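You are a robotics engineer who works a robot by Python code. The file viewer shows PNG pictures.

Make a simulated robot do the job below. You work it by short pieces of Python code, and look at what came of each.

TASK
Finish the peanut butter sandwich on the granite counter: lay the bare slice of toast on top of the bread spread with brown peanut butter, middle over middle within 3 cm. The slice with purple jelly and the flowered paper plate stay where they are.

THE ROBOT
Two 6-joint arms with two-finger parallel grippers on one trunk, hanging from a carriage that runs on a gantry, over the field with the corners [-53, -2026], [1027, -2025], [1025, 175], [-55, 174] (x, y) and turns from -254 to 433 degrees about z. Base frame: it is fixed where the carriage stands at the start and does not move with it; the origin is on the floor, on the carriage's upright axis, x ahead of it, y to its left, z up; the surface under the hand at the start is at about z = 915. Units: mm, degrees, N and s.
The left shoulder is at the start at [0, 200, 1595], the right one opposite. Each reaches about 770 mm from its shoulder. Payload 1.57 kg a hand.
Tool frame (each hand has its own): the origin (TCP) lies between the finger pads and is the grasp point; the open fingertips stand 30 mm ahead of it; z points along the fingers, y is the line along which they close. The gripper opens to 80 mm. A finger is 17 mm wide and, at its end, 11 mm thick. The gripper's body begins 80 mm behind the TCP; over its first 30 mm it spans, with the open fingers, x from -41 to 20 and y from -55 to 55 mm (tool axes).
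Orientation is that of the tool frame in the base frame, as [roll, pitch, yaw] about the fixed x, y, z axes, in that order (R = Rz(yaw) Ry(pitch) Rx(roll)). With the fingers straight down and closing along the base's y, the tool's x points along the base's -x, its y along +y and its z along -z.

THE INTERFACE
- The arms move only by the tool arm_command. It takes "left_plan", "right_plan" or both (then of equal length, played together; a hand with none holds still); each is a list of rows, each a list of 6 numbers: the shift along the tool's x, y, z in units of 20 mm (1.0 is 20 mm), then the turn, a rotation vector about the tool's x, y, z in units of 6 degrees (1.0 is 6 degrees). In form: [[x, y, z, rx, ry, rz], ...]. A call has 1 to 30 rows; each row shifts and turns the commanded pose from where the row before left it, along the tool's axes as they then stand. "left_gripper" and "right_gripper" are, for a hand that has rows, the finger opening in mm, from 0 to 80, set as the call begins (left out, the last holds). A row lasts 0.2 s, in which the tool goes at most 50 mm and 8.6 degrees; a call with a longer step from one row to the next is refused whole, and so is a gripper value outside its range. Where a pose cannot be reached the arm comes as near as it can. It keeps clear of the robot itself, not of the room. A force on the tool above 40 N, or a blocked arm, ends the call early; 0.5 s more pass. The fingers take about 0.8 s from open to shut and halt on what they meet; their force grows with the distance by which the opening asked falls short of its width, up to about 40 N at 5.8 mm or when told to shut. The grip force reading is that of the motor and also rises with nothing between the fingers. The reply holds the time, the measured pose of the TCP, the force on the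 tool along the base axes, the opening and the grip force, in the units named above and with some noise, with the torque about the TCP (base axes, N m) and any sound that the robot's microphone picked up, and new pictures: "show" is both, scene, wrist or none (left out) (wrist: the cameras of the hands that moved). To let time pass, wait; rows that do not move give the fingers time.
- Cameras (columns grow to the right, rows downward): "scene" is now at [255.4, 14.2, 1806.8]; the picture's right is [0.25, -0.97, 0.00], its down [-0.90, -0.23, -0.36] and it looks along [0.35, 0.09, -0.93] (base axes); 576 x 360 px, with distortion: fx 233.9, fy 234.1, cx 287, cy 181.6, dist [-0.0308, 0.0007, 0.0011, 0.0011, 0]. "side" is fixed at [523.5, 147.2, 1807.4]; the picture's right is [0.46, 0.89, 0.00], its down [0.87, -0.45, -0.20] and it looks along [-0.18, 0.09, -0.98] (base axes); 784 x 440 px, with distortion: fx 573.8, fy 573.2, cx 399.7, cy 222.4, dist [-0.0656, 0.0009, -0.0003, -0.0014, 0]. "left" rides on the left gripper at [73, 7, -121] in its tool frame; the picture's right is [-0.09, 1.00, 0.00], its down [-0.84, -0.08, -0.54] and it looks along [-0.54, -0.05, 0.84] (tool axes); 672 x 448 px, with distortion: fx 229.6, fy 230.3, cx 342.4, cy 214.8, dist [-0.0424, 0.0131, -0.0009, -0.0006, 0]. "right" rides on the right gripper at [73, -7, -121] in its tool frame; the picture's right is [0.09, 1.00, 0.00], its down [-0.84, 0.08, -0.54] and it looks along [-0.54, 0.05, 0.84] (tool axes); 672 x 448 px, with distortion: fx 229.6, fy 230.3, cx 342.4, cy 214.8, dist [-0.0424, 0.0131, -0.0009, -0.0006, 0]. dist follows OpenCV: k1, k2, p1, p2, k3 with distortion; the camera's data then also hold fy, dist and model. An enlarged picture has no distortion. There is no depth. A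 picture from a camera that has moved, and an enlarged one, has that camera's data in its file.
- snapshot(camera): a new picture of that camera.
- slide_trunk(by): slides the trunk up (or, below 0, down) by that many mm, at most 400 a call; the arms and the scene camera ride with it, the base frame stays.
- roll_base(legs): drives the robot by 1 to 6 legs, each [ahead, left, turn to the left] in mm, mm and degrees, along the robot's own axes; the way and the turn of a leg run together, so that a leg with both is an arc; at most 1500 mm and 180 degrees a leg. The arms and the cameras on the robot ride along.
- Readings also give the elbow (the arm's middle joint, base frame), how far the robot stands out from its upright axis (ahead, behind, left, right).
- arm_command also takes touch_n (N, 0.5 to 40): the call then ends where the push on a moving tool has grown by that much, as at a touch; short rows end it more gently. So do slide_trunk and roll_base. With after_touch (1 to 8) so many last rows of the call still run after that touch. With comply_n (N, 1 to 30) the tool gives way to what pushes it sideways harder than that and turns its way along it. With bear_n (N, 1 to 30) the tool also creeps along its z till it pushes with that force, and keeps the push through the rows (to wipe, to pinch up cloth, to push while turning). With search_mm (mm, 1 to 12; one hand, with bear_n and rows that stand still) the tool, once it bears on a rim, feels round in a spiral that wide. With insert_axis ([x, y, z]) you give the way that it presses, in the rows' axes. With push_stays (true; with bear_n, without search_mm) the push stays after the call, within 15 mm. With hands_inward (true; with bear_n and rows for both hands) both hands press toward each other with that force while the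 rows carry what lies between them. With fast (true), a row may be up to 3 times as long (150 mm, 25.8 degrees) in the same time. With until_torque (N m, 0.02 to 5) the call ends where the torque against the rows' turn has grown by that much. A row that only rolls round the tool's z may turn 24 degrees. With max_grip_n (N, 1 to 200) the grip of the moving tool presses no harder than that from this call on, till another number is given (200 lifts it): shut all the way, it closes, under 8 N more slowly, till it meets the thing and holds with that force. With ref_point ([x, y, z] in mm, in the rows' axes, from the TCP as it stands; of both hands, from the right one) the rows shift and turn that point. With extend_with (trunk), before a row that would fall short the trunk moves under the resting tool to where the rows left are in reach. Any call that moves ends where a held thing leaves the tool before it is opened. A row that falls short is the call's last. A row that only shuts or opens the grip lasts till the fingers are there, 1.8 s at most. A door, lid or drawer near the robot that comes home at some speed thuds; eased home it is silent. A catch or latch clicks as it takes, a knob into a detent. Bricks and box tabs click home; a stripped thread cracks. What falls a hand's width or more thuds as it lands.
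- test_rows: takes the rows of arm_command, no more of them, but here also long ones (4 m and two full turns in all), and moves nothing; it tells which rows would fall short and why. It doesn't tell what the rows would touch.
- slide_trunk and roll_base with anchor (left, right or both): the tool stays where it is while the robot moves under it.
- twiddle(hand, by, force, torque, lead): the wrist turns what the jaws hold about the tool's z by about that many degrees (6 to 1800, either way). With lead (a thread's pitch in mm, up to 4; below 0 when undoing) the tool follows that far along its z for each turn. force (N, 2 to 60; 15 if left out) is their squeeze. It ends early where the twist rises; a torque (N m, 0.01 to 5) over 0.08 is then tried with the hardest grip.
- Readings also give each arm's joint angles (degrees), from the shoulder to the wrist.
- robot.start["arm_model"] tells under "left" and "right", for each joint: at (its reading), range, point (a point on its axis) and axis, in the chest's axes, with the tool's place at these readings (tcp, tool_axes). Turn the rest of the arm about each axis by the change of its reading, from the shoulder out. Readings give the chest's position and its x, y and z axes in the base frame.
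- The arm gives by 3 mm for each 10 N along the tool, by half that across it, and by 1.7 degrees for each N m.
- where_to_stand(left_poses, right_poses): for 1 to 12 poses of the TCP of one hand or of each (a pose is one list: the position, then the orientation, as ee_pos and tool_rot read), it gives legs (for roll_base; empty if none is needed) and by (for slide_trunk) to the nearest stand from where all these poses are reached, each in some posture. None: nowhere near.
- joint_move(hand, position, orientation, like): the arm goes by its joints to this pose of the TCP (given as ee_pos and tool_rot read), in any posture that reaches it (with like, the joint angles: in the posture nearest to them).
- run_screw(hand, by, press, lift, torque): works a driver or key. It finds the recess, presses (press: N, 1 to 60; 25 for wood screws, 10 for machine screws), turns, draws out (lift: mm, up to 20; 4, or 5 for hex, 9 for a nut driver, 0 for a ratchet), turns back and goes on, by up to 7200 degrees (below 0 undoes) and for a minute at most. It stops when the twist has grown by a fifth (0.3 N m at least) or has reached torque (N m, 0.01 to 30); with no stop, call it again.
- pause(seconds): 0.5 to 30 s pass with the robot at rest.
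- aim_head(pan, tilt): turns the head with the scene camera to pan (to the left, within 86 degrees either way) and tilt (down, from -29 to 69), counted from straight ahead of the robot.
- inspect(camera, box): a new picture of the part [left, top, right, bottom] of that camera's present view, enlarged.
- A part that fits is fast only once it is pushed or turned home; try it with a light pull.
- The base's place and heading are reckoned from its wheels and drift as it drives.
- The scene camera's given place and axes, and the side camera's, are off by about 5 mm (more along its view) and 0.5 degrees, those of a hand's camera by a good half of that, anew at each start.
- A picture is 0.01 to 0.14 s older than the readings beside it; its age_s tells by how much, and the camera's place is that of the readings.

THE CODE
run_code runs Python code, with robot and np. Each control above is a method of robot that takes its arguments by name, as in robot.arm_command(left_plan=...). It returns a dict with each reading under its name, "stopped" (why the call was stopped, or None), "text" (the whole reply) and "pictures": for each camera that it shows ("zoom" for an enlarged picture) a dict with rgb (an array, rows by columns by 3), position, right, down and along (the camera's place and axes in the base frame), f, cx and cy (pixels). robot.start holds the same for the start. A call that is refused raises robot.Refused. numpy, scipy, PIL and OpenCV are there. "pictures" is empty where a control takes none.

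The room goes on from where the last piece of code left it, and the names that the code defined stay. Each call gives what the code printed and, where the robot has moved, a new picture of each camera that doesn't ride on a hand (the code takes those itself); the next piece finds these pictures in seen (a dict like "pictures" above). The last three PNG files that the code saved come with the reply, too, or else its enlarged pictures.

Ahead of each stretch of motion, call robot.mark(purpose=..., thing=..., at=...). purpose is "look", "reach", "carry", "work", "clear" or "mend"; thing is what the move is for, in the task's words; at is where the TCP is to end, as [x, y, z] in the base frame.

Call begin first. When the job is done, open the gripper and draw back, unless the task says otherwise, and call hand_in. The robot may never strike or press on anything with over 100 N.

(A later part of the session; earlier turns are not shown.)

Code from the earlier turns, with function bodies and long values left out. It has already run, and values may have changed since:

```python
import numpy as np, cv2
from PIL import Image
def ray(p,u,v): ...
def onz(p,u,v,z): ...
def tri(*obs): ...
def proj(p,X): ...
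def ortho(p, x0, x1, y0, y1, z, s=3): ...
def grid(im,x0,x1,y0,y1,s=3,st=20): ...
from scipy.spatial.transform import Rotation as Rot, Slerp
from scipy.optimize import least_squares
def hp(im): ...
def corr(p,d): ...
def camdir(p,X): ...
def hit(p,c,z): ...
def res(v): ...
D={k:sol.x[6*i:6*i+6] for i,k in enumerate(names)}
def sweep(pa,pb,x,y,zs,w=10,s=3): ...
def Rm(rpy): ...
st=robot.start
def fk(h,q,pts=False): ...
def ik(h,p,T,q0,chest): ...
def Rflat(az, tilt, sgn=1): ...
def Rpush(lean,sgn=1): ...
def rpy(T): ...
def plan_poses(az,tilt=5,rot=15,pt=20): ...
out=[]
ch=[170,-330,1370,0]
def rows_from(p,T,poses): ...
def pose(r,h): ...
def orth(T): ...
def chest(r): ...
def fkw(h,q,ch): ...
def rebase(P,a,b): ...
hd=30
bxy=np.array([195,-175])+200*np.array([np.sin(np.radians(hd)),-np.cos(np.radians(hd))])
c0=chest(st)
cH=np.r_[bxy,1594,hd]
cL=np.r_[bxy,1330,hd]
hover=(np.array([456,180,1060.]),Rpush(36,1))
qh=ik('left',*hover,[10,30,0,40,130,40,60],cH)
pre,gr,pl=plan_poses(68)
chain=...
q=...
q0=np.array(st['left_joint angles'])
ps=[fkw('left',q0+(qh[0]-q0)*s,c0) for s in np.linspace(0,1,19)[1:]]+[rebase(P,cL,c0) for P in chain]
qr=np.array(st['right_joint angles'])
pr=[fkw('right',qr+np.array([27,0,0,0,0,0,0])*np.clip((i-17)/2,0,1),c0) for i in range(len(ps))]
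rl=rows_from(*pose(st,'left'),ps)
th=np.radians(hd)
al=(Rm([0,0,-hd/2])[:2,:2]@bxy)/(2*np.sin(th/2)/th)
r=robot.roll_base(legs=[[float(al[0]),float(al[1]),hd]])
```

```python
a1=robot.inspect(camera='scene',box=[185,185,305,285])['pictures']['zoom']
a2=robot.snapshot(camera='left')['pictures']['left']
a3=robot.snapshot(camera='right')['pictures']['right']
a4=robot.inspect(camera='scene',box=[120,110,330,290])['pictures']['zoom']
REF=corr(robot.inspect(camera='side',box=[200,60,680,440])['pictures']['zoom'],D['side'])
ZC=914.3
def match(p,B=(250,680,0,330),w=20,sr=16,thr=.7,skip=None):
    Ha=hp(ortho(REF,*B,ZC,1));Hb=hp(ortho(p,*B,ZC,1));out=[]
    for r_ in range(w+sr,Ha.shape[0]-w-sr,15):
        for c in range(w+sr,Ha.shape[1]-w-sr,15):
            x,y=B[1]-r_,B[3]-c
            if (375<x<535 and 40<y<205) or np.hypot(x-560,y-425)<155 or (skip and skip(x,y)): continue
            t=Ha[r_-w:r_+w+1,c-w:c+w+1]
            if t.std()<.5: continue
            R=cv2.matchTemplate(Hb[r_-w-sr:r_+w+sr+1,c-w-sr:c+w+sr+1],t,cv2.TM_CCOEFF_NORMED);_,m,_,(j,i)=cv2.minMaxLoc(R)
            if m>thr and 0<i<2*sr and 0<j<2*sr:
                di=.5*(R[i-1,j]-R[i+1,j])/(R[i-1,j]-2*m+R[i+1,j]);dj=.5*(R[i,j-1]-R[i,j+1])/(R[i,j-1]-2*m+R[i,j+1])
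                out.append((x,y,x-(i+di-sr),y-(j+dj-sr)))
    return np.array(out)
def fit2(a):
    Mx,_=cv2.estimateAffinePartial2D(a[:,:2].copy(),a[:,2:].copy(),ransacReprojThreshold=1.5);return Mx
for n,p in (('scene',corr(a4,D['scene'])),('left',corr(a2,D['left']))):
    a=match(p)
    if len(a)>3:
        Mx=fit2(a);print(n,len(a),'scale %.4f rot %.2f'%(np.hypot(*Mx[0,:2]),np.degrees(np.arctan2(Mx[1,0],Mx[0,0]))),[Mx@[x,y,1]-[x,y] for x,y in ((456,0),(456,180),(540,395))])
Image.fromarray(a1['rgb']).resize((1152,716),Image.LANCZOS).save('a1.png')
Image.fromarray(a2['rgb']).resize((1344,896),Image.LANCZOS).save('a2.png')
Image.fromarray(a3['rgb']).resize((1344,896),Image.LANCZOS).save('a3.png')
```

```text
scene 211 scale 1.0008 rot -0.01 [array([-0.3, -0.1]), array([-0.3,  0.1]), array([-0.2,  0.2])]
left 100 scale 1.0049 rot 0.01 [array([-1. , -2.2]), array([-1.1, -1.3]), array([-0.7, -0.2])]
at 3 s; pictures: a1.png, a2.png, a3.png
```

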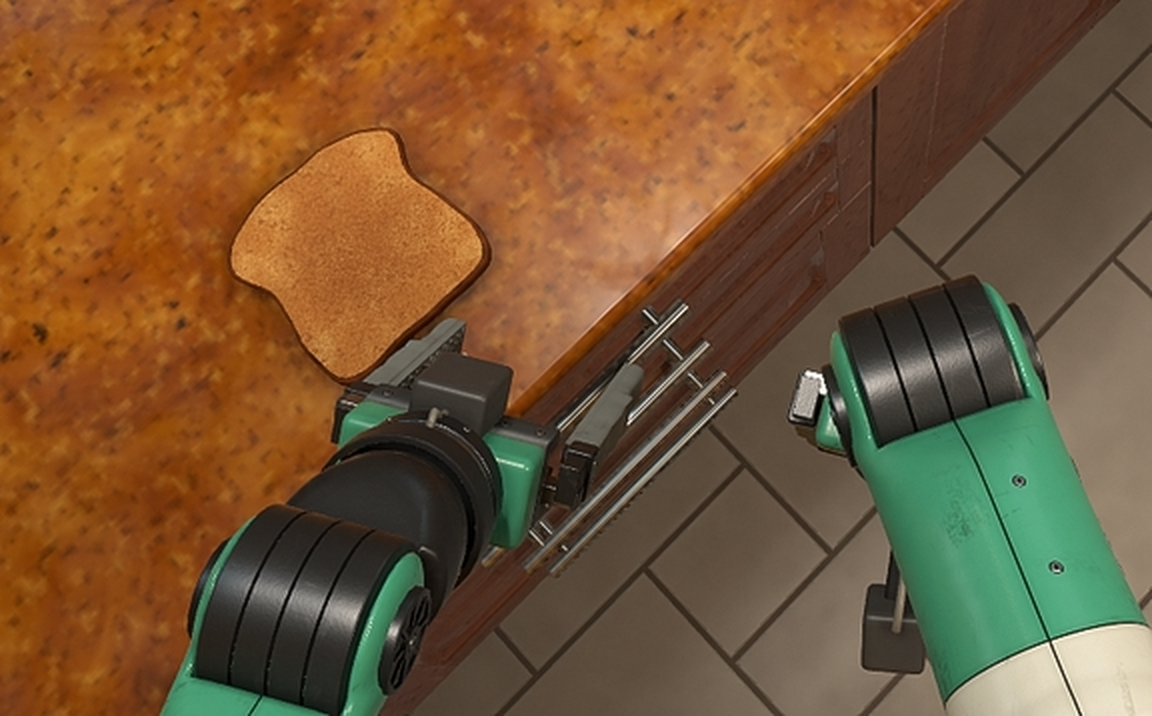

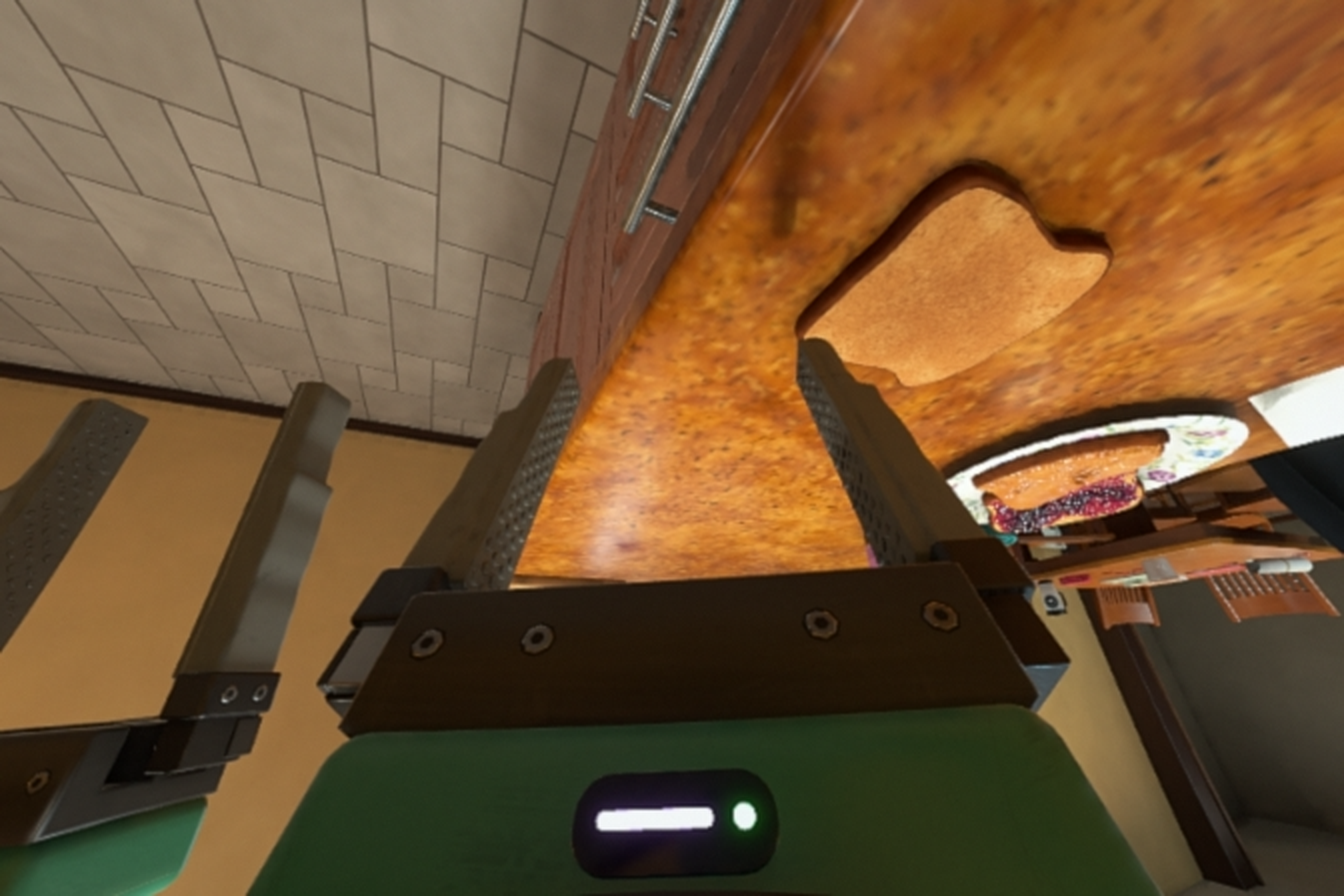

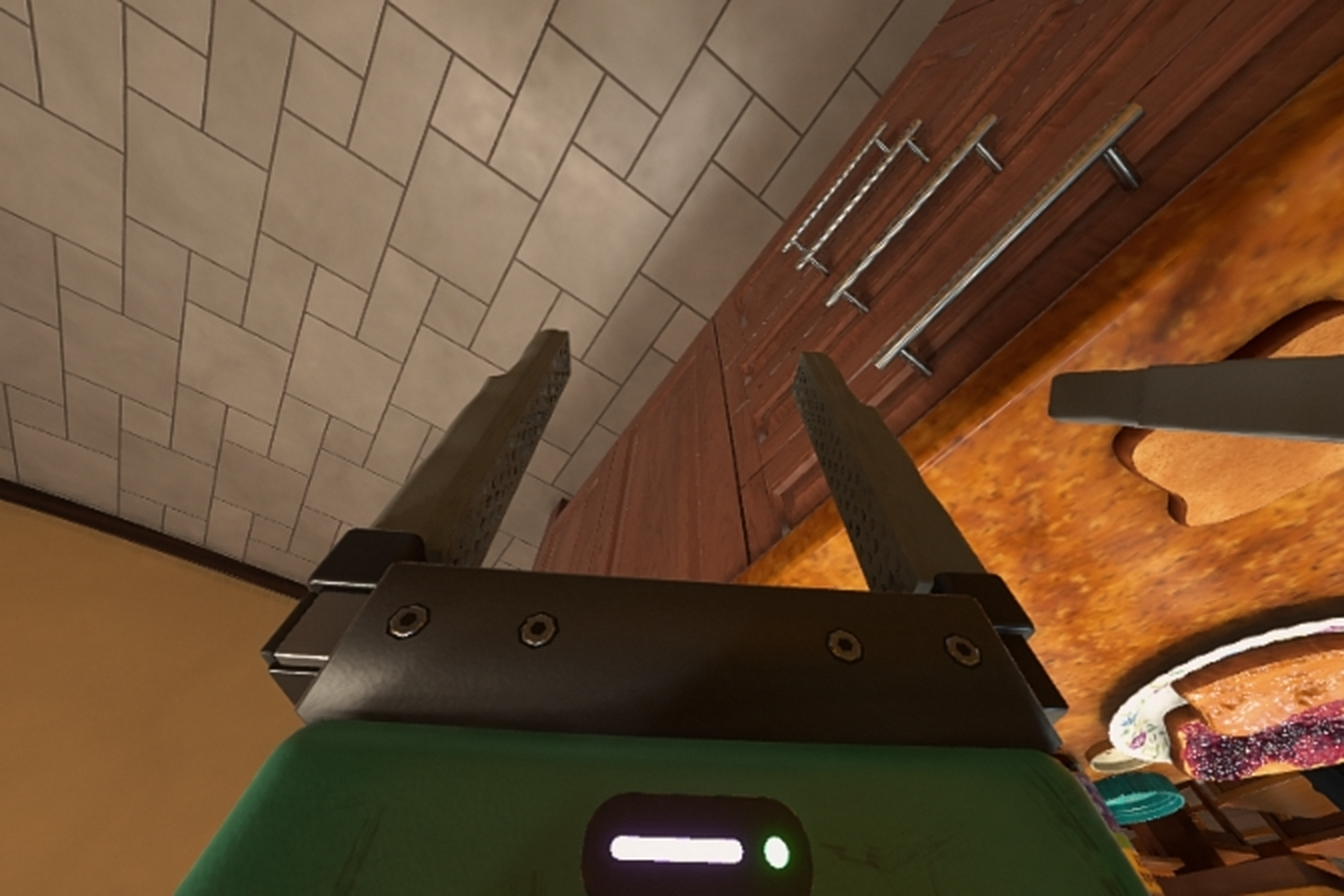

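```python
ca1,ca2,ca3=corr(a1,D['scene']),corr(a2,D['left']),corr(a3,D['right'])
print('handle end',tri((ca1,684/2,303/2),(ca2,628/2,232/2),(ca3,879/2,365/2)))
cH=chest(r);q0=np.array(r['left_joint angles']);P0,T0=pose(r,'left')
print('fk err',fkw('left',q0,cH)[0]-P0)
LEAN=35
hover=(np.array([456,186,1015.]),Rpush(LEAN,-1))
qh=ik('left',*hover,[10,30,0,40,140,40,-120],cH);print(qh);qh=qh[0]
def ease(n,a=.25):
    t=(np.arange(n)+.5)/n;v=np.minimum(1,np.minimum(t,1-t)/a);return np.cumsum(v)/v.sum()
ps=[];q=q0.copy();N=17
for s in ease(N):
    qq=q0+(qh-q0)*s
    u=np.clip((s-.15)/.7,0,1);u=u*u*(3-2*u)
    qq[4]=q0[4]+(qh[4]-q0[4])*u;qq[6]=(qh[4]+qh[6])*s-qq[4]
    tgt=P0+(hover[0]-P0)*s+np.array([45,0,28])*np.sin(np.pi*s)
    def f(x):
        z=qq.copy();z[[0,1,3]]=x;return fkw('left',z,cH)[0]-tgt
    so=least_squares(f,q[[0,1,3]]);qq[[0,1,3]]=so.x;q=qq;ps.append(fkw('left',q,cH));print(q,ps[-1][0],np.round(ps[-1][1][:,2]*100))
rl=rows_from(P0,T0,ps)
def steps(rl): return np.array([[np.linalg.norm(a[:3])*20,np.linalg.norm(a[3:])*6] for a in rl]).T
print(steps(rl))
qr=np.array(r['right_joint angles'])
rr=rows_from(*fkw('right',qr,cH),[fkw('right',qr+np.array([24,-6,0,3,0,3,0])*s,cH) for s in ease(N)])
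print(robot.test_rows(left_plan=rl,right_plan=rr)['text'])
cL=cH.copy();cL[2]=1340
chain=[hover,(np.array([456,186,945.]),hover[1]),(np.array([456,64,945.]),hover[1]),(np.array([455,60,985.]),Rpush(42,-1)),(pre[0]+[0,0,45],pre[1]),pre,gr,(gr[0]+[0,10,50],gr[1]),(pl[0]+[0,-10,35],pl[1]),pl,(pl[0]-70*pl[1][:,2],pl[1])]
for P in chain:
    q,e,m=ik('left',*P,q,cL);print(P[0],q,round(e,1),round(m,1))
print(robot.test_rows(left_plan=rows_from(P0,T0,ps+[rebase(P,cL,cH) for P in chain]),right_plan=rr+[[0]*6]*len(chain))['text'])
```

```text
handle end (array([561.9,  -3.9, 809.7]), [np.float64(1.1465981428168235), np.float64(0.581819698969432), np.float64(1.17388473374381)])
fk err [ 0.9  0.7 -0.3]
(array([  11.8,   22.1,    0. ,   43.6,  144.2,   46.5, -111.6]), np.float64(3.6163395113979854e-13), np.float64(19.806946846703))
[  0.2  -7.6   0.   82.7   0.  -45.5   0.3] [ 477.7  -11.4 1001. ] [ 42.  25. -87.]
[  0.7  -7.8   0.   82.5   0.  -43.    1.2] [ 481.    -5.9 1003.9] [ 45.  27. -85.]
[  1.5  -8.    0.   81.8   0.  -38.7   2.7] [ 486.5    3.3 1008.6] [ 49.  31. -82.]
[  2.7  -7.8   0.   80.4   0.  -32.7   4.8] [ 493.7   16.2 1014.8] [ 54.  35. -77.]
[  5.3  -7.2   0.   77.8   4.7 -25.4   2.7] [ 501.3   31.8 1021.7] [ 60.  39. -70.]
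[  8.8  -6.2   0.   74.   17.9 -18.2  -8. ] [ 507.1   47.4 1027.5] [ 65.  41. -63.]
[ 10.8  -4.7   0.   69.1  37.2 -10.9 -24.7] [ 510.7   63.  1031.9] [ 69.  46. -56.]
[ 10.5  -3.    0.   64.4  60.   -3.6 -45. ] [ 511.8   78.6 1034.8] [ 69.  52. -51.]
[  8.6  -1.3   0.   61.6  84.1   3.7 -66.6] [ 510.2   94.2 1035.9] [ 64.  60. -49.]
[  7.    0.5   0.   61.2 107.   10.9 -86.9] [ 505.8  109.8 1035.4] [ 55.  65. -51.]
[   7.1    2.5    0.    62.1  126.3   18.2 -103.6] [ 499.   125.4 1033.3] [ 46.  67. -57.]
[   8.6    5.     0.    62.6  139.5   25.5 -114.3] [ 490.   141.  1029.9] [ 37.  67. -65.]
[  10.1    8.6    0.    60.5  144.2   32.8 -116.4] [ 479.1  156.6 1025.3] [ 27.  65. -71.]
[  10.7   12.8    0.    56.1  144.2   38.8 -114.3] [ 469.3  169.5 1021. ] [ 17.  63. -75.]
[  11.3   17.     0.    50.8  144.2   43.  -112.8] [ 462.   178.7 1017.7] [  8.  61. -79.]
[  11.7   20.5    0.    45.9  144.2   45.6 -111.9] [ 457.5  184.2 1015.7] [  2.  59. -81.]
[  11.8   22.1    0.    43.6  144.2   46.5 -111.6] [ 456.  186. 1015.] [  0.  57. -82.]
[[ 2.3  7.  11.6 16.  18.7 17.6 16.6 15.9 15.7 16.2 17.2 18.4 19.5 16.8 12.2  7.4  2.5]
 [ 1.   2.6  4.2  5.6  6.7  6.9  6.4  5.6  5.5  6.1  6.9  7.5  7.7  7.   5.7  4.   1.6]]
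every row is in reach
[ 456.  186. 1015.] [  11.8   22.1    0.   108.4  154.1  103.8 -144.6] 0.0 9.9
[456. 186. 945.] [  11.8   16.6    0.    98.6  154.9   90.  -138. ] 0.0 9.1
[456.  64. 945.] [  -7.1    4.7    0.   115.3  147.4  102.2 -125.6] 0.0 12.8
[455.  60. 985.] [ -12.     4.8    0.   121.2  138.8  105.4 -127.3] 0.0 9.6
[418.2 -76.8 978.6] [-69.8 -17.8   0.  105.1  95.7 106.9   6.2] 0.0 8.1
[418.2 -76.8 933.6] [-69.8 -15.5   0.   92.   98.8 105.5  17.3] 0.0 9.5
[434.  -38.1 930.2] [-55.7 -16.5   0.   91.9  95.3  91.8  16.7] 0.0 23.2
[434.  -28.1 980.2] [-52.5 -20.    0.  107.   94.6  89.7   4.8] 0.0 25.3
[ 531.2  332.7 1017.9] [ 14.2  31.1   0.   64.9 124.7  43.9 -22.7] 0.0 39.3
[531.2 342.7 982.9] [ 15.2  34.3   0.   50.6 113.9  37.6  -8.5] 0.0 48.6
[ 521.7  277.1 1005.1] [  9.3  21.1   0.   78.6 124.3  50.1 -23. ] 0.0 39.7
every row is in reach
at 3 s; pictures: scene, side
```

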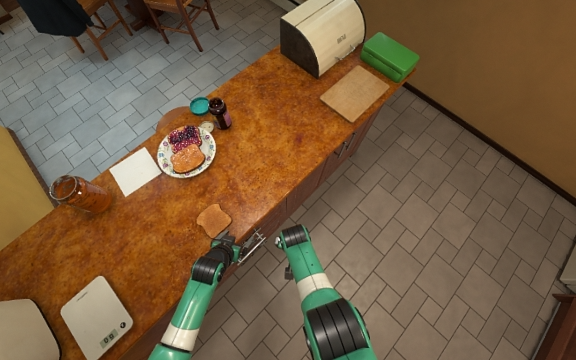

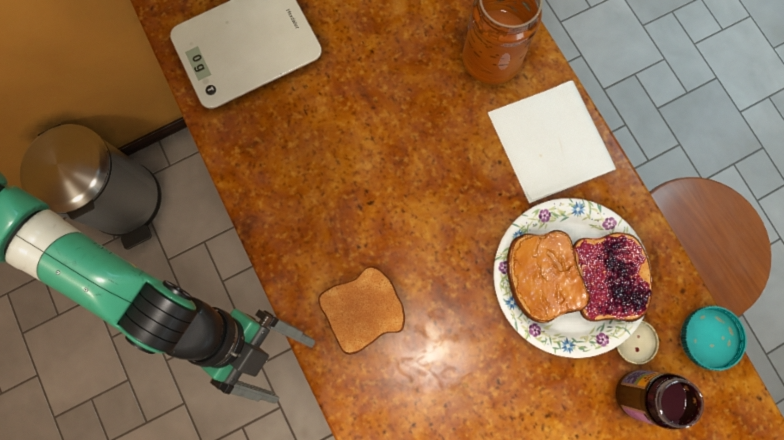

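```python
robot.mark(purpose='reach',thing='bare slice of toast',at=[456,186,945])
r=robot.arm_command(left_plan=rl,right_plan=rr,left_gripper=40)
print(r['text'])
```

```text
time: 6.8
left_ee_pos: [456.2, 186.6, 1014.4]
left_tool_rot: [-179.8, 35.2, -89.8]
left_wrist_force: [0.5, 0.8, -0.2]
left_ft_torque: [0.05, -0.02, 0.01]
left_finger_gap: 39.8
left_gripper_force: 0.0
left_joint angles: [11.8, 22.3, 0.0, 42.9, 143.6, 45.9, -110.8]
left_elbow: [310.2, -77.0, 1326.8]
right_ee_pos: [687.5, -291.1, 968.9]
right_tool_rot: [179.9, 0.1, -173.3]
right_wrist_force: [-1.1, -0.3, 0.5]
right_ft_torque: [-0.02, 0.01, 0.02]
right_finger_gap: 79.9
right_gripper_force: 0.0
right_joint angles: [-8.3, 36.7, 0.0, 12.8, 0.0, -49.3, 32.2]
right_elbow: [565.4, -392.2, 1371.5]
left joints allow a turn about the tool's z of: [60.0, -280.0]
right joints allow a turn about the tool's z of: [140.0, -200.0]
trunk travel left (down, up): [-594.0, 42.0]
robot x, y, heading: [299.7, -346.6, 30.5]
stands out: [443.0, 94.0, 418.0, 271.0]
chest position: [302.2, -347.9, 1594.7]
chest axes: [[0.8611, 0.5085, 0.0], [-0.5085, 0.8611, 0.0], [0.0, -0.0001, 1.0]]
head pan, tilt: [14.4, 68.8]
at 7 s; pictures: scene, side
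```

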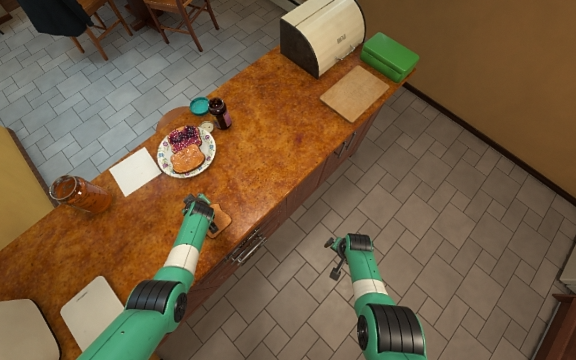

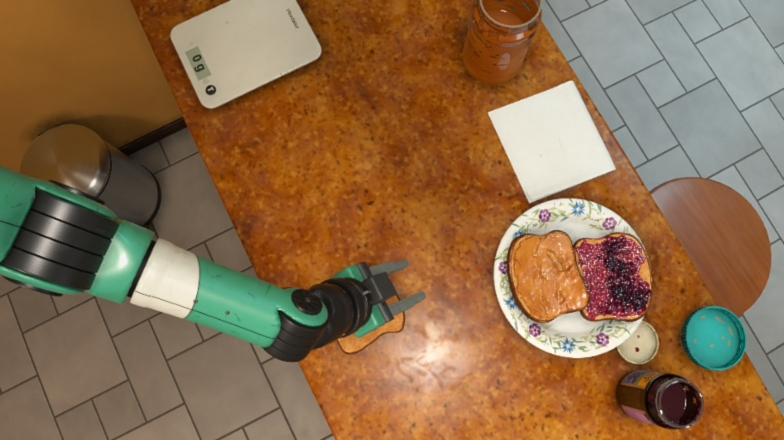

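```python
r=robot.slide_trunk(by=-255,anchor='left')
print(r['text'])
a2=robot.snapshot(camera='left')['pictures']['left']
Image.fromarray(a2['rgb']).resize((1344,896),Image.LANCZOS).save('a2.png')
a=match(corr(a2,D['left']),B=(250,680,100,380));Mx=fit2(a)
print(len(a),'scale %.4f rot %.2f'%(np.hypot(*Mx[0,:2]),np.degrees(np.arctan2(Mx[1,0],Mx[0,0]))),[Mx@[x,y,1]-[x,y] for x,y in ((456,60),(456,180),(540,395))])
f1=corr(robot.inspect(camera='side',box=[350,240,450,330])['pictures']['zoom'],D['side'])
P,T=pose(r,'left');im=f1['rgb'].copy()
for t in ([-6,-20,30],[-6,20,30]): cv2.circle(im,tuple(np.round(proj(f1,P+T@t)[0]).astype(int).tolist()),2,(0,255,255),-1)
Image.fromarray(im).save('f1.png')
```

```text
time: 11.1
left_ee_pos: [456.3, 185.9, 1015.6]
left_tool_rot: [-179.9, 35.3, -89.8]
left_wrist_force: [1.0, 0.4, -0.4]
left_ft_torque: [-0.02, 0.01, 0.0]
left_finger_gap: 39.8
left_gripper_force: 0.2
left_joint angles: [11.7, 22.1, 0.0, 108.3, 154.0, 103.5, -144.4]
left_elbow: [307.8, -78.7, 1072.4]
right_ee_pos: [687.7, -291.4, 714.0]
right_tool_rot: [179.9, 0.2, -173.3]
right_wrist_force: [0.2, -0.2, -0.1]
right_ft_torque: [0.01, 0.0, -0.01]
right_finger_gap: 79.9
right_gripper_force: 0.1
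right_joint angles: [-8.2, 36.7, 0.0, 12.8, 0.0, -49.3, 32.1]
right_elbow: [565.7, -390.0, 1119.3]
trunk travel left (down, up): [-339.0, 297.0]
robot x, y, heading: [299.7, -346.6, 30.5]
stands out: [444.0, 94.0, 418.0, 271.0]
chest position: [301.7, -349.1, 1340.8]
chest axes: [[0.8611, 0.5085, 0.0], [-0.5085, 0.8611, 0.0], [0.0, 0.0, 1.0]]
head pan, tilt: [14.4, 68.8]
158 scale 1.0000 rot 0.02 [array([ 2.6, -3.6]), array([ 2.5, -3.6]), array([ 2.5, -3.6])]
at 11 s; pictures: scene, side, a2.png, f1.png
```

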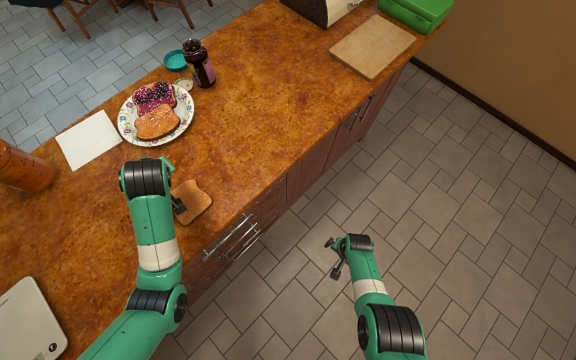

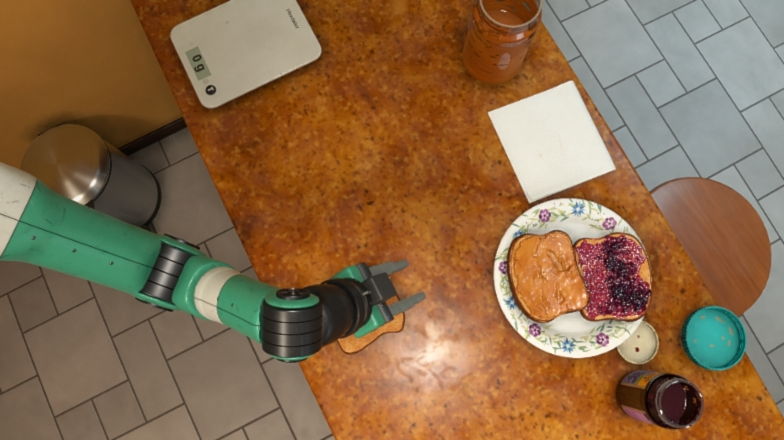

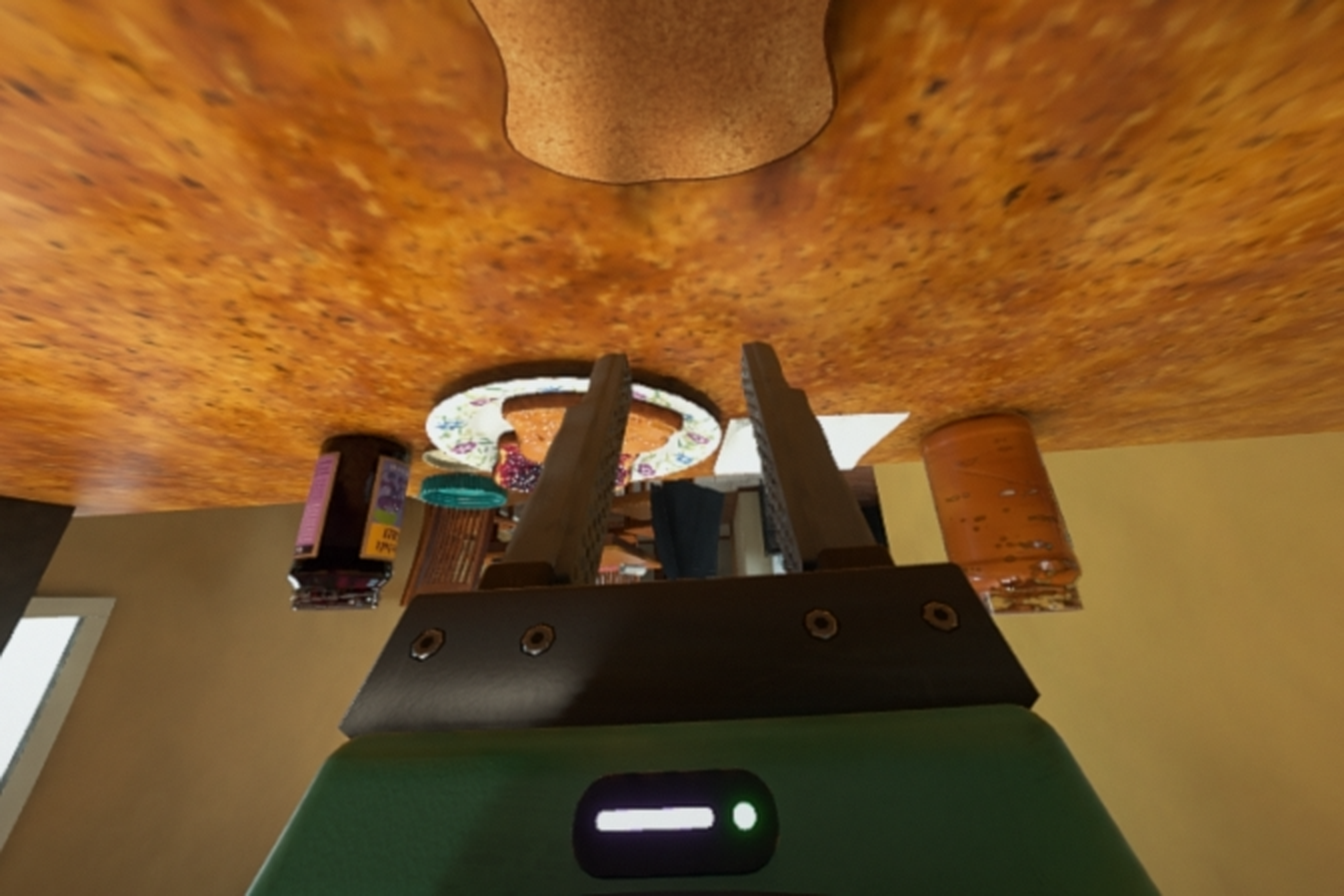

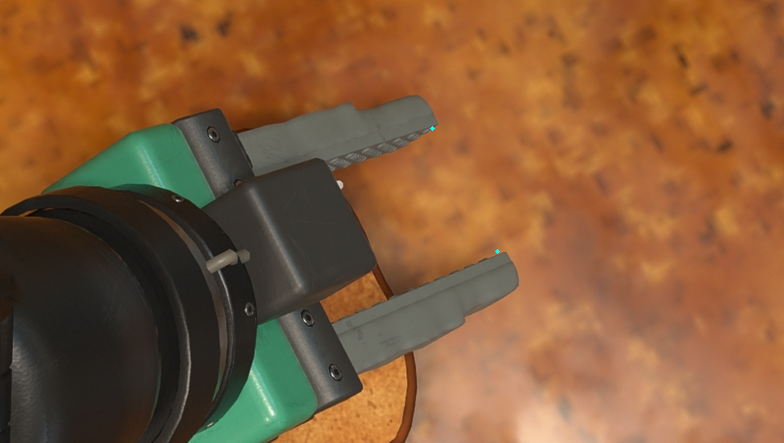

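```python
def lin(A,Bp,ss):
    sl=Slerp([0,1],Rot.from_matrix([A[1],Bp[1]]));return [(A[0]+(np.array(Bp[0])-A[0])*s,sl(min(s,1)).as_matrix()) for s in ss]
A=pose(r,'left');Tp=Rpush(LEAN,-1)
r=robot.arm_command(left_plan=rows_from(*A,lin(A,([456,182,947],Tp),ease(5))),show='wrist')
print(r['stopped'],r['left_ee_pos'],r['left_tool_rot'],r['left_wrist_force'])
Image.fromarray(r['pictures']['left']['rgb'][::-1,::-1]).resize((1344,896),Image.LANCZOS).save('a2.png')
```

```text
None [456.1, 183.9, 945.9] [179.9, 34.7, -90.3] [0.1, 0.9, 0.7]
at 13 s; pictures: scene, side, a2.png
```

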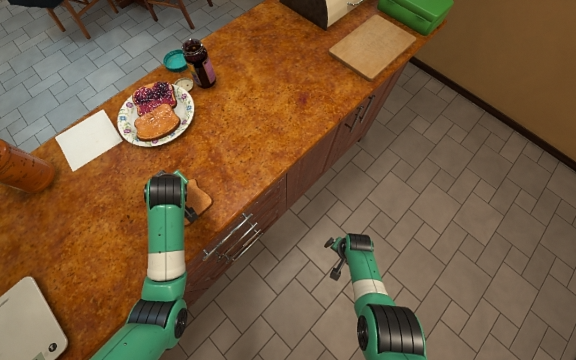

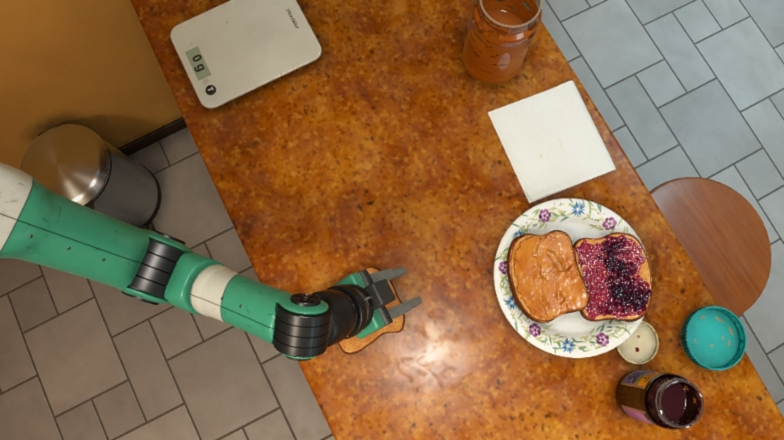

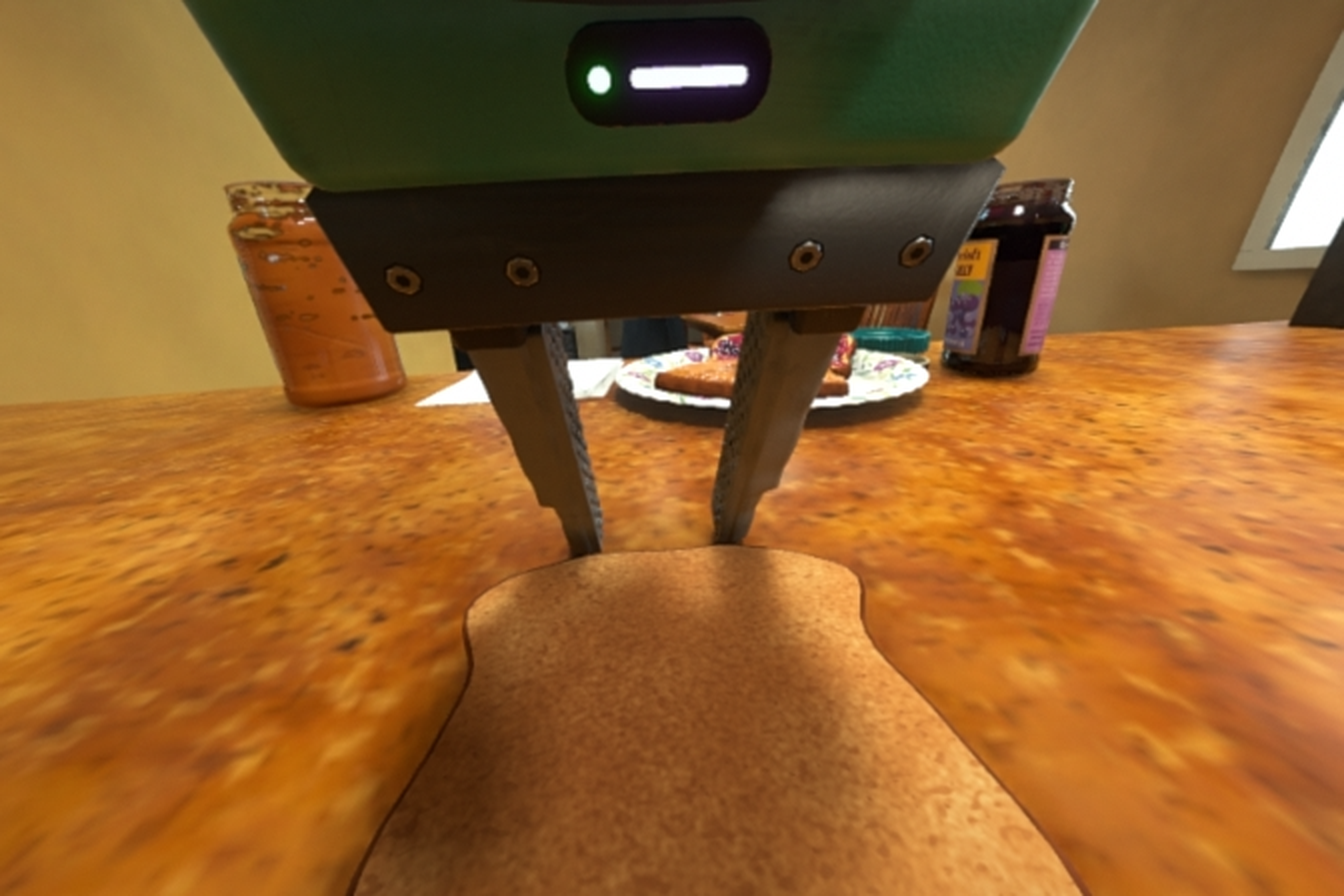

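```python
robot.mark(purpose='work',thing='bare slice of toast',at=[456,67,947])
A=(np.array([456,183.3,946.3]),Rm(r['left_tool_rot']))
r=robot.arm_command(left_plan=rows_from(*A,lin(A,([456,67,947],Tp),ease(13,.28))),show='wrist')
print(r['stopped'],r['left_ee_pos'],r['left_tool_rot'],r['left_wrist_force'])
Image.fromarray(r['pictures']['left']['rgb'][::-1,::-1]).save('a2.png')
sc=robot.snapshot(camera='scene')['pictures']['scene'];u,v=proj(sc,[456,15,926])[0]
b1=corr(robot.inspect(camera='scene',box=[int(u-45),int(v-40),int(u+45),int(v+40)])['pictures']['zoom'],D['scene'])
b2=corr(robot.inspect(camera='side',box=[230,270,380,410])['pictures']['zoom'],D['side'])
B=(380,540,-70,110)
Image.fromarray(np.hstack([grid(ortho(p,*B,925,4),*B,4,10) for p in (b2,b1)])).save('o1.png')
Image.fromarray(b1['rgb']).save('b1.png')
```

```text
None [455.5, 65.4, 946.1] [180.0, 35.0, -89.8] [0.4, 0.5, 1.2]
at 16 s; pictures: scene, side, a2.png, o1.png, b1.png
```

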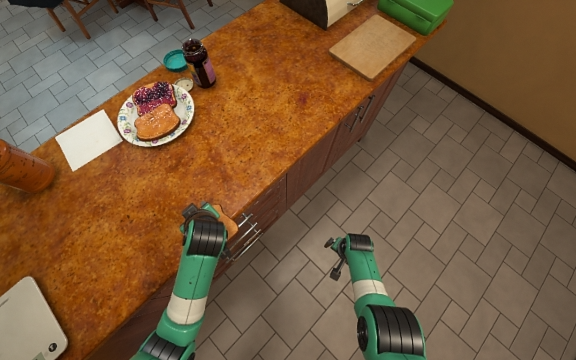

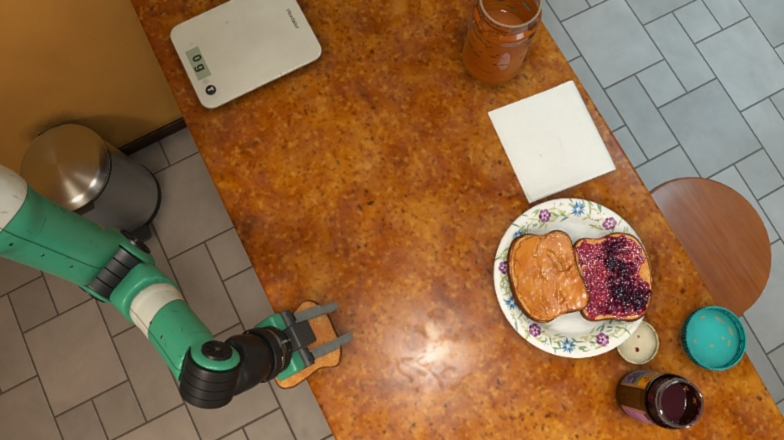

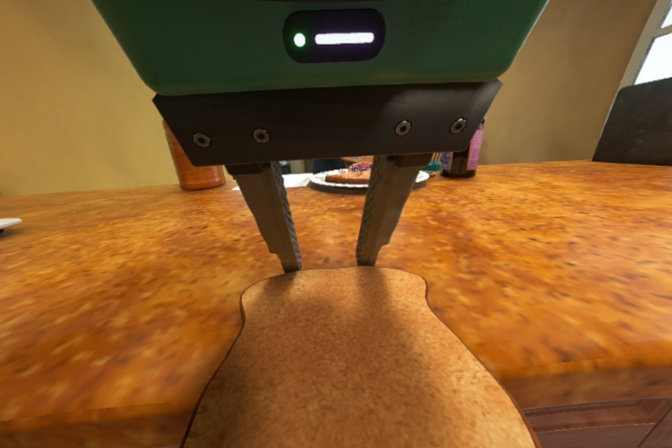

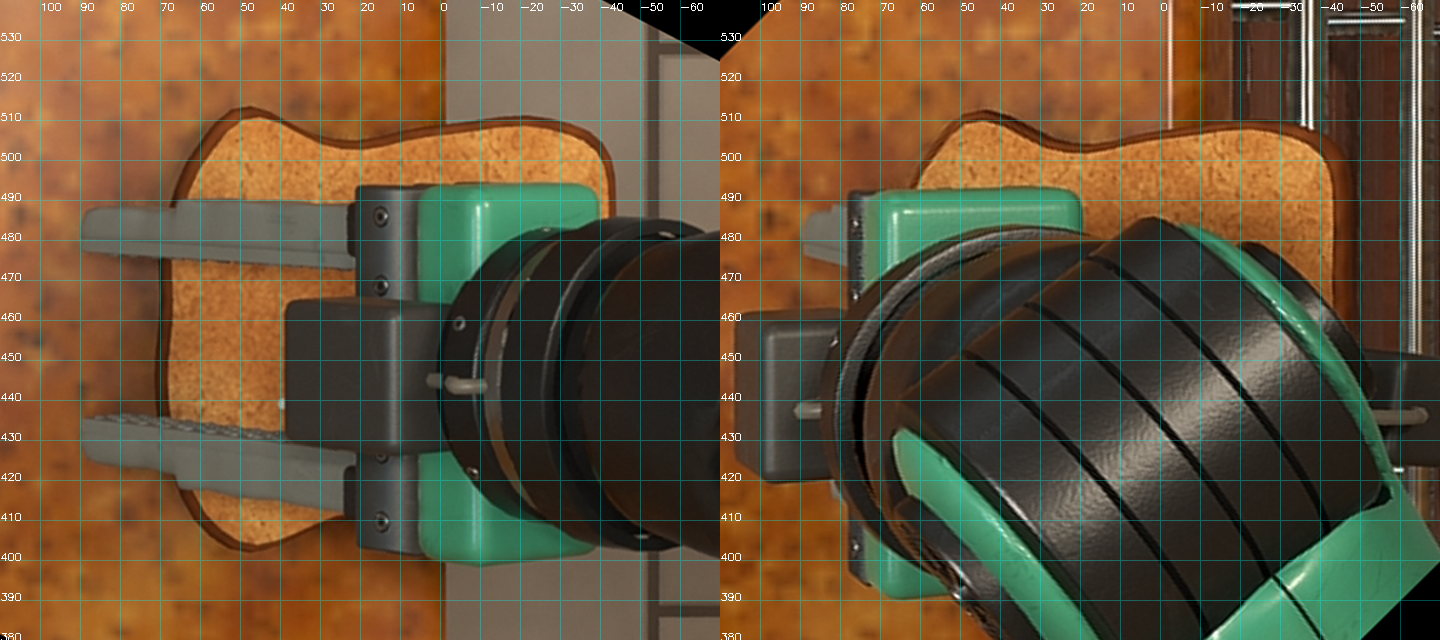

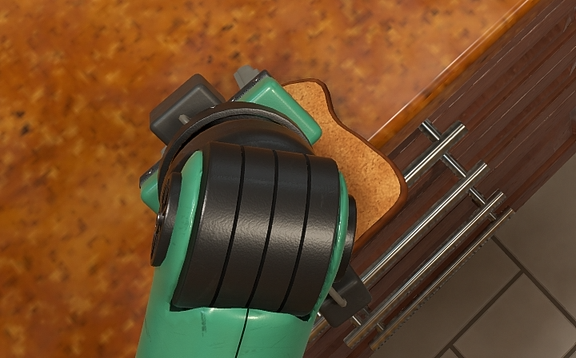

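```python
from scipy.interpolate import BSpline
def spline(ctrl,ss):
    c=np.array(ctrl,float);k=min(3,len(c)-1);t=np.r_[[0]*k,np.linspace(0,1,len(c)-k+1),[1]*k]
    X=BSpline(t,c,k)(np.linspace(0,1,600));L=np.r_[0,np.cumsum(np.linalg.norm(np.diff(X,axis=0),axis=1))]
    return np.stack([np.interp(np.array(ss)*L[-1],L,X[:,i]) for i in range(3)],1)
def handpts(gap):
    F=[[x,s*(gap/2+y),z] for x in(-8.5,8.5) for s in(-1,1) for z in range(-80,31,10) for y in (0,11 if z>-8 else 15 if z>-40 else 20)]
    Bd=[[x,y,z] for x in(-41,20) for y in(-55,55) for z in(-80,-110,-150)]
    Cm=[[73+x,7+y,-121+z] for x in(-25,30) for y in(-25,25) for z in(-35,20)]
    return [np.array(a,float) for a in(F,Bd,Cm)]
def dbox(X,lo,hi): return np.linalg.norm(np.maximum(0,np.maximum(np.array(lo)-X,X-np.array(hi))),axis=1).min()
AZ=70;TILT=4
C=np.array([457,13.5,920.5]);u=np.array([np.cos(np.radians(AZ)),np.sin(np.radians(AZ)),0])
G=C-u*(54/u[1]);far=np.array([457,70,914.5])
Rt=Rm([-TILT,0,0]);Tg=Rt@Rflat(AZ,0,-1);Pg=far+Rt@(G-far);Ppre=Pg-48*Tg[:,2];print(Pg,Ppre)
A=pose(r,'left');N=18
X=spline([A[0],A[0]+[0,8,28],[452,60,1000],[432,-30,1000],[417,-88,990],Ppre+[-1,-4,22],Ppre],ease(N,.2))
sl=Slerp([0,1],Rot.from_matrix([A[1],Tg]));so=np.r_[0,ease(N-2,.12),1]
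ps=[(x,sl(min(s,1)).as_matrix()) for x,s in zip(X,so)]
q=np.array(r['left_joint angles']);cL=chest(r)
for P in ps:
    q,e,m=ik('left',*P,q,cL);W=[P[0]+h@P[1].T for h in handpts(40)]
    print(P[0],q,round(m),'toast',[round(dbox(w,[402,-44,914],[513,71,927])) for w in W],'counter',[round(dbox(w,[0,-4,870],[900,600,915])) for w in W])
rl=rows_from(*A,ps);print(steps(rl))
print(robot.test_rows(left_plan=rows_from(*A,ps+[(Pg,Tg)]))['text'])
```

```text
[437.3 -39.8 928.2] [420.9 -84.8 931.3]
[455.5  66.  948.4] [  -6.5    5.1    0.   115.4  147.5  102.5 -126.2] 13 toast [0, 75, 55] counter [4, 87, 92]
[455.4  67.6 955.3] [  -6.1    4.9    0.   117.1  147.7  102.6 -125.9] 12 toast [6, 80, 59] counter [10, 92, 94]
[455.   68.7 967. ] [  -5.8    3.5    0.   121.   148.1  101.3 -123.3] 14 toast [11, 86, 64] counter [20, 98, 99]
[453.4  64.3 982.6] [  -6.5    1.1    0.   126.4  147.9  100.1 -119. ] 15 toast [21, 93, 74] counter [33, 105, 109]
[450.2  51.1 992.5] [  -9.5   -2.6    0.   131.2  146.4   98.1 -112.4] 16 toast [28, 95, 85] counter [40, 108, 121]
[446.5  35.2 996.8] [ -13.9   -7.1    0.   134.5  143.6   95.  -103.6] 13 toast [31, 91, 94] counter [43, 109, 129]
[442.8  18.7 998.7] [-19.6 -11.7   0.  136.3 139.4  91.7 -93. ] 11 toast [32, 87, 104] counter [44, 111, 136]
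[439.1   2.1 999.3] [-26.6 -15.9   0.  136.6 133.8  89.3 -80.9] 10 toast [31, 85, 109] counter [43, 115, 144]
[435.2 -14.4 998.9] [-34.7 -19.1   0.  135.5 127.1  88.8 -67.7] 11 toast [30, 88, 115] counter [42, 122, 154]
[431.3 -30.9 997.9] [-43.6 -21.2   0.  133.2 120.1  90.7 -54.2] 14 toast [29, 94, 124] counter [43, 123, 164]
[427.4 -47.3 995.9] [-52.6 -22.    0.  129.6 113.6  94.6 -41.5] 17 toast [28, 103, 135] counter [49, 127, 176]
[423.5 -63.3 991.9] [-60.8 -21.6   0.  124.7 108.2  99.7 -29.7] 15 toast [25, 114, 146] counter [54, 134, 187]
[420.4 -77.6 983.5] [-67.3 -20.1   0.  118.  104.2 104.3 -18.3] 11 toast [23, 120, 155] counter [58, 142, 197]
[419.4 -85.6 968.8] [-70.5 -18.1   0.  109.3 101.8 106.8  -6.7] 8 toast [16, 121, 158] counter [58, 145, 200]
[419.9 -87.2 952.4] [-71.1 -15.8   0.   99.8 100.1 107.7   4.9] 7 toast [14, 120, 157] counter [55, 147, 198]
[420.5 -86.3 940.7] [-70.6 -13.6   0.   92.1  98.9 108.2  13.7] 7 toast [13, 120, 156] counter [53, 147, 196]
[420.8 -85.2 933.7] [-70.2 -12.6   0.   88.5  98.8 108.   17.5] 7 toast [12, 120, 154] counter [52, 146, 195]
[420.9 -84.8 931.3] [-70.1 -12.5   0.   87.8  98.9 107.8  18.1] 7 toast [12, 120, 154] counter [51, 146, 194]
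[[ 2.4  7.1 11.8 16.3 16.8 17.  17.  17.  17.  17.  17.  17.  16.9 16.8 16.5 11.8  7.1  2.4]
 [ 0.   1.7  5.2  6.7  6.7  6.7  6.7  6.7  6.7  6.7  6.7  6.7  6.7  6.7  6.7  5.2  1.7  0. ]]
every row is in reach
at 16 s; pictures: scene, side
```

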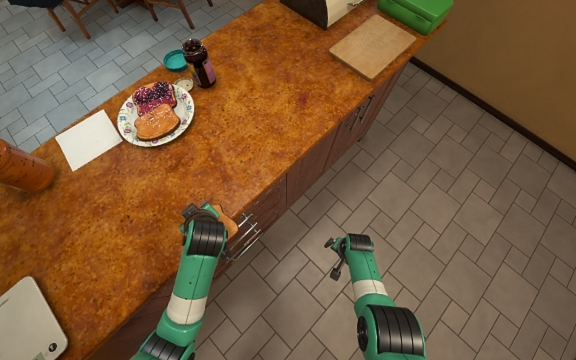

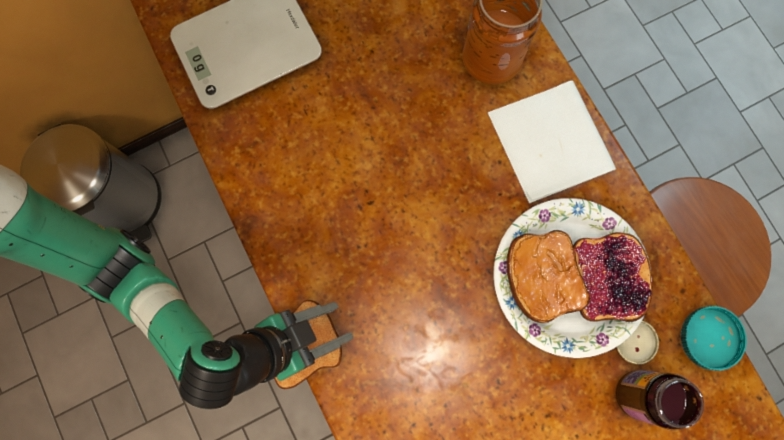

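```python
Ppre=Pg-50*Tg[:,2]+[0,0,-4]
X=spline([A[0],A[0]+[0,8,28],[452,60,1002],[432,-30,1003],[414,-95,992],Ppre+[-3,-9,22],Ppre],ease(N,.2))
ps=[(x,sl(min(s,1)).as_matrix()) for x,s in zip(X,so)];rl=rows_from(*A,ps)
t=robot.test_rows(left_plan=rl)['text'];print(t)
if t.startswith('every row'):
    robot.mark(purpose='reach',thing='bare slice of toast',at=[float(v) for v in Pg])
    r=robot.arm_command(left_plan=rl,show='wrist')
    print(r['stopped'],r['left_ee_pos'],Ppre,r['left_tool_rot'],np.array(rpy(Tg)),r['left_wrist_force'])
    Image.fromarray(np.rot90(r['pictures']['left']['rgb'],-1)).resize((672,1008),Image.LANCZOS).save('a2.png')
    b2=corr(robot.inspect(camera='side',box=[200,280,370,420])['pictures']['zoom'],D['side'])
    B=(380,540,-110,90)
    Image.fromarray(grid(ortho(b2,*B,925,4),*B,4,10)).save('o1.png')
    P,T=pose(r,'left');im=b2['rgb'].copy()
    for t in ([-6,-29,30],[6,-29,30]): cv2.circle(im,tuple(np.round(proj(b2,P+T@t)[0]).astype(int).tolist()),2,(0,255,255),-1)
    Image.fromarray(im).save('f1.png')
```

```text
every row is in reach
None [420.9, -87.0, 928.4] [420.2 -86.7 927.5] [-93.5, -1.3, -20.1] [-93.8  -1.4 -20. ] [0.5, 0.7, 0.3]
at 20 s; pictures: scene, side, a2.png, o1.png, f1.png
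```

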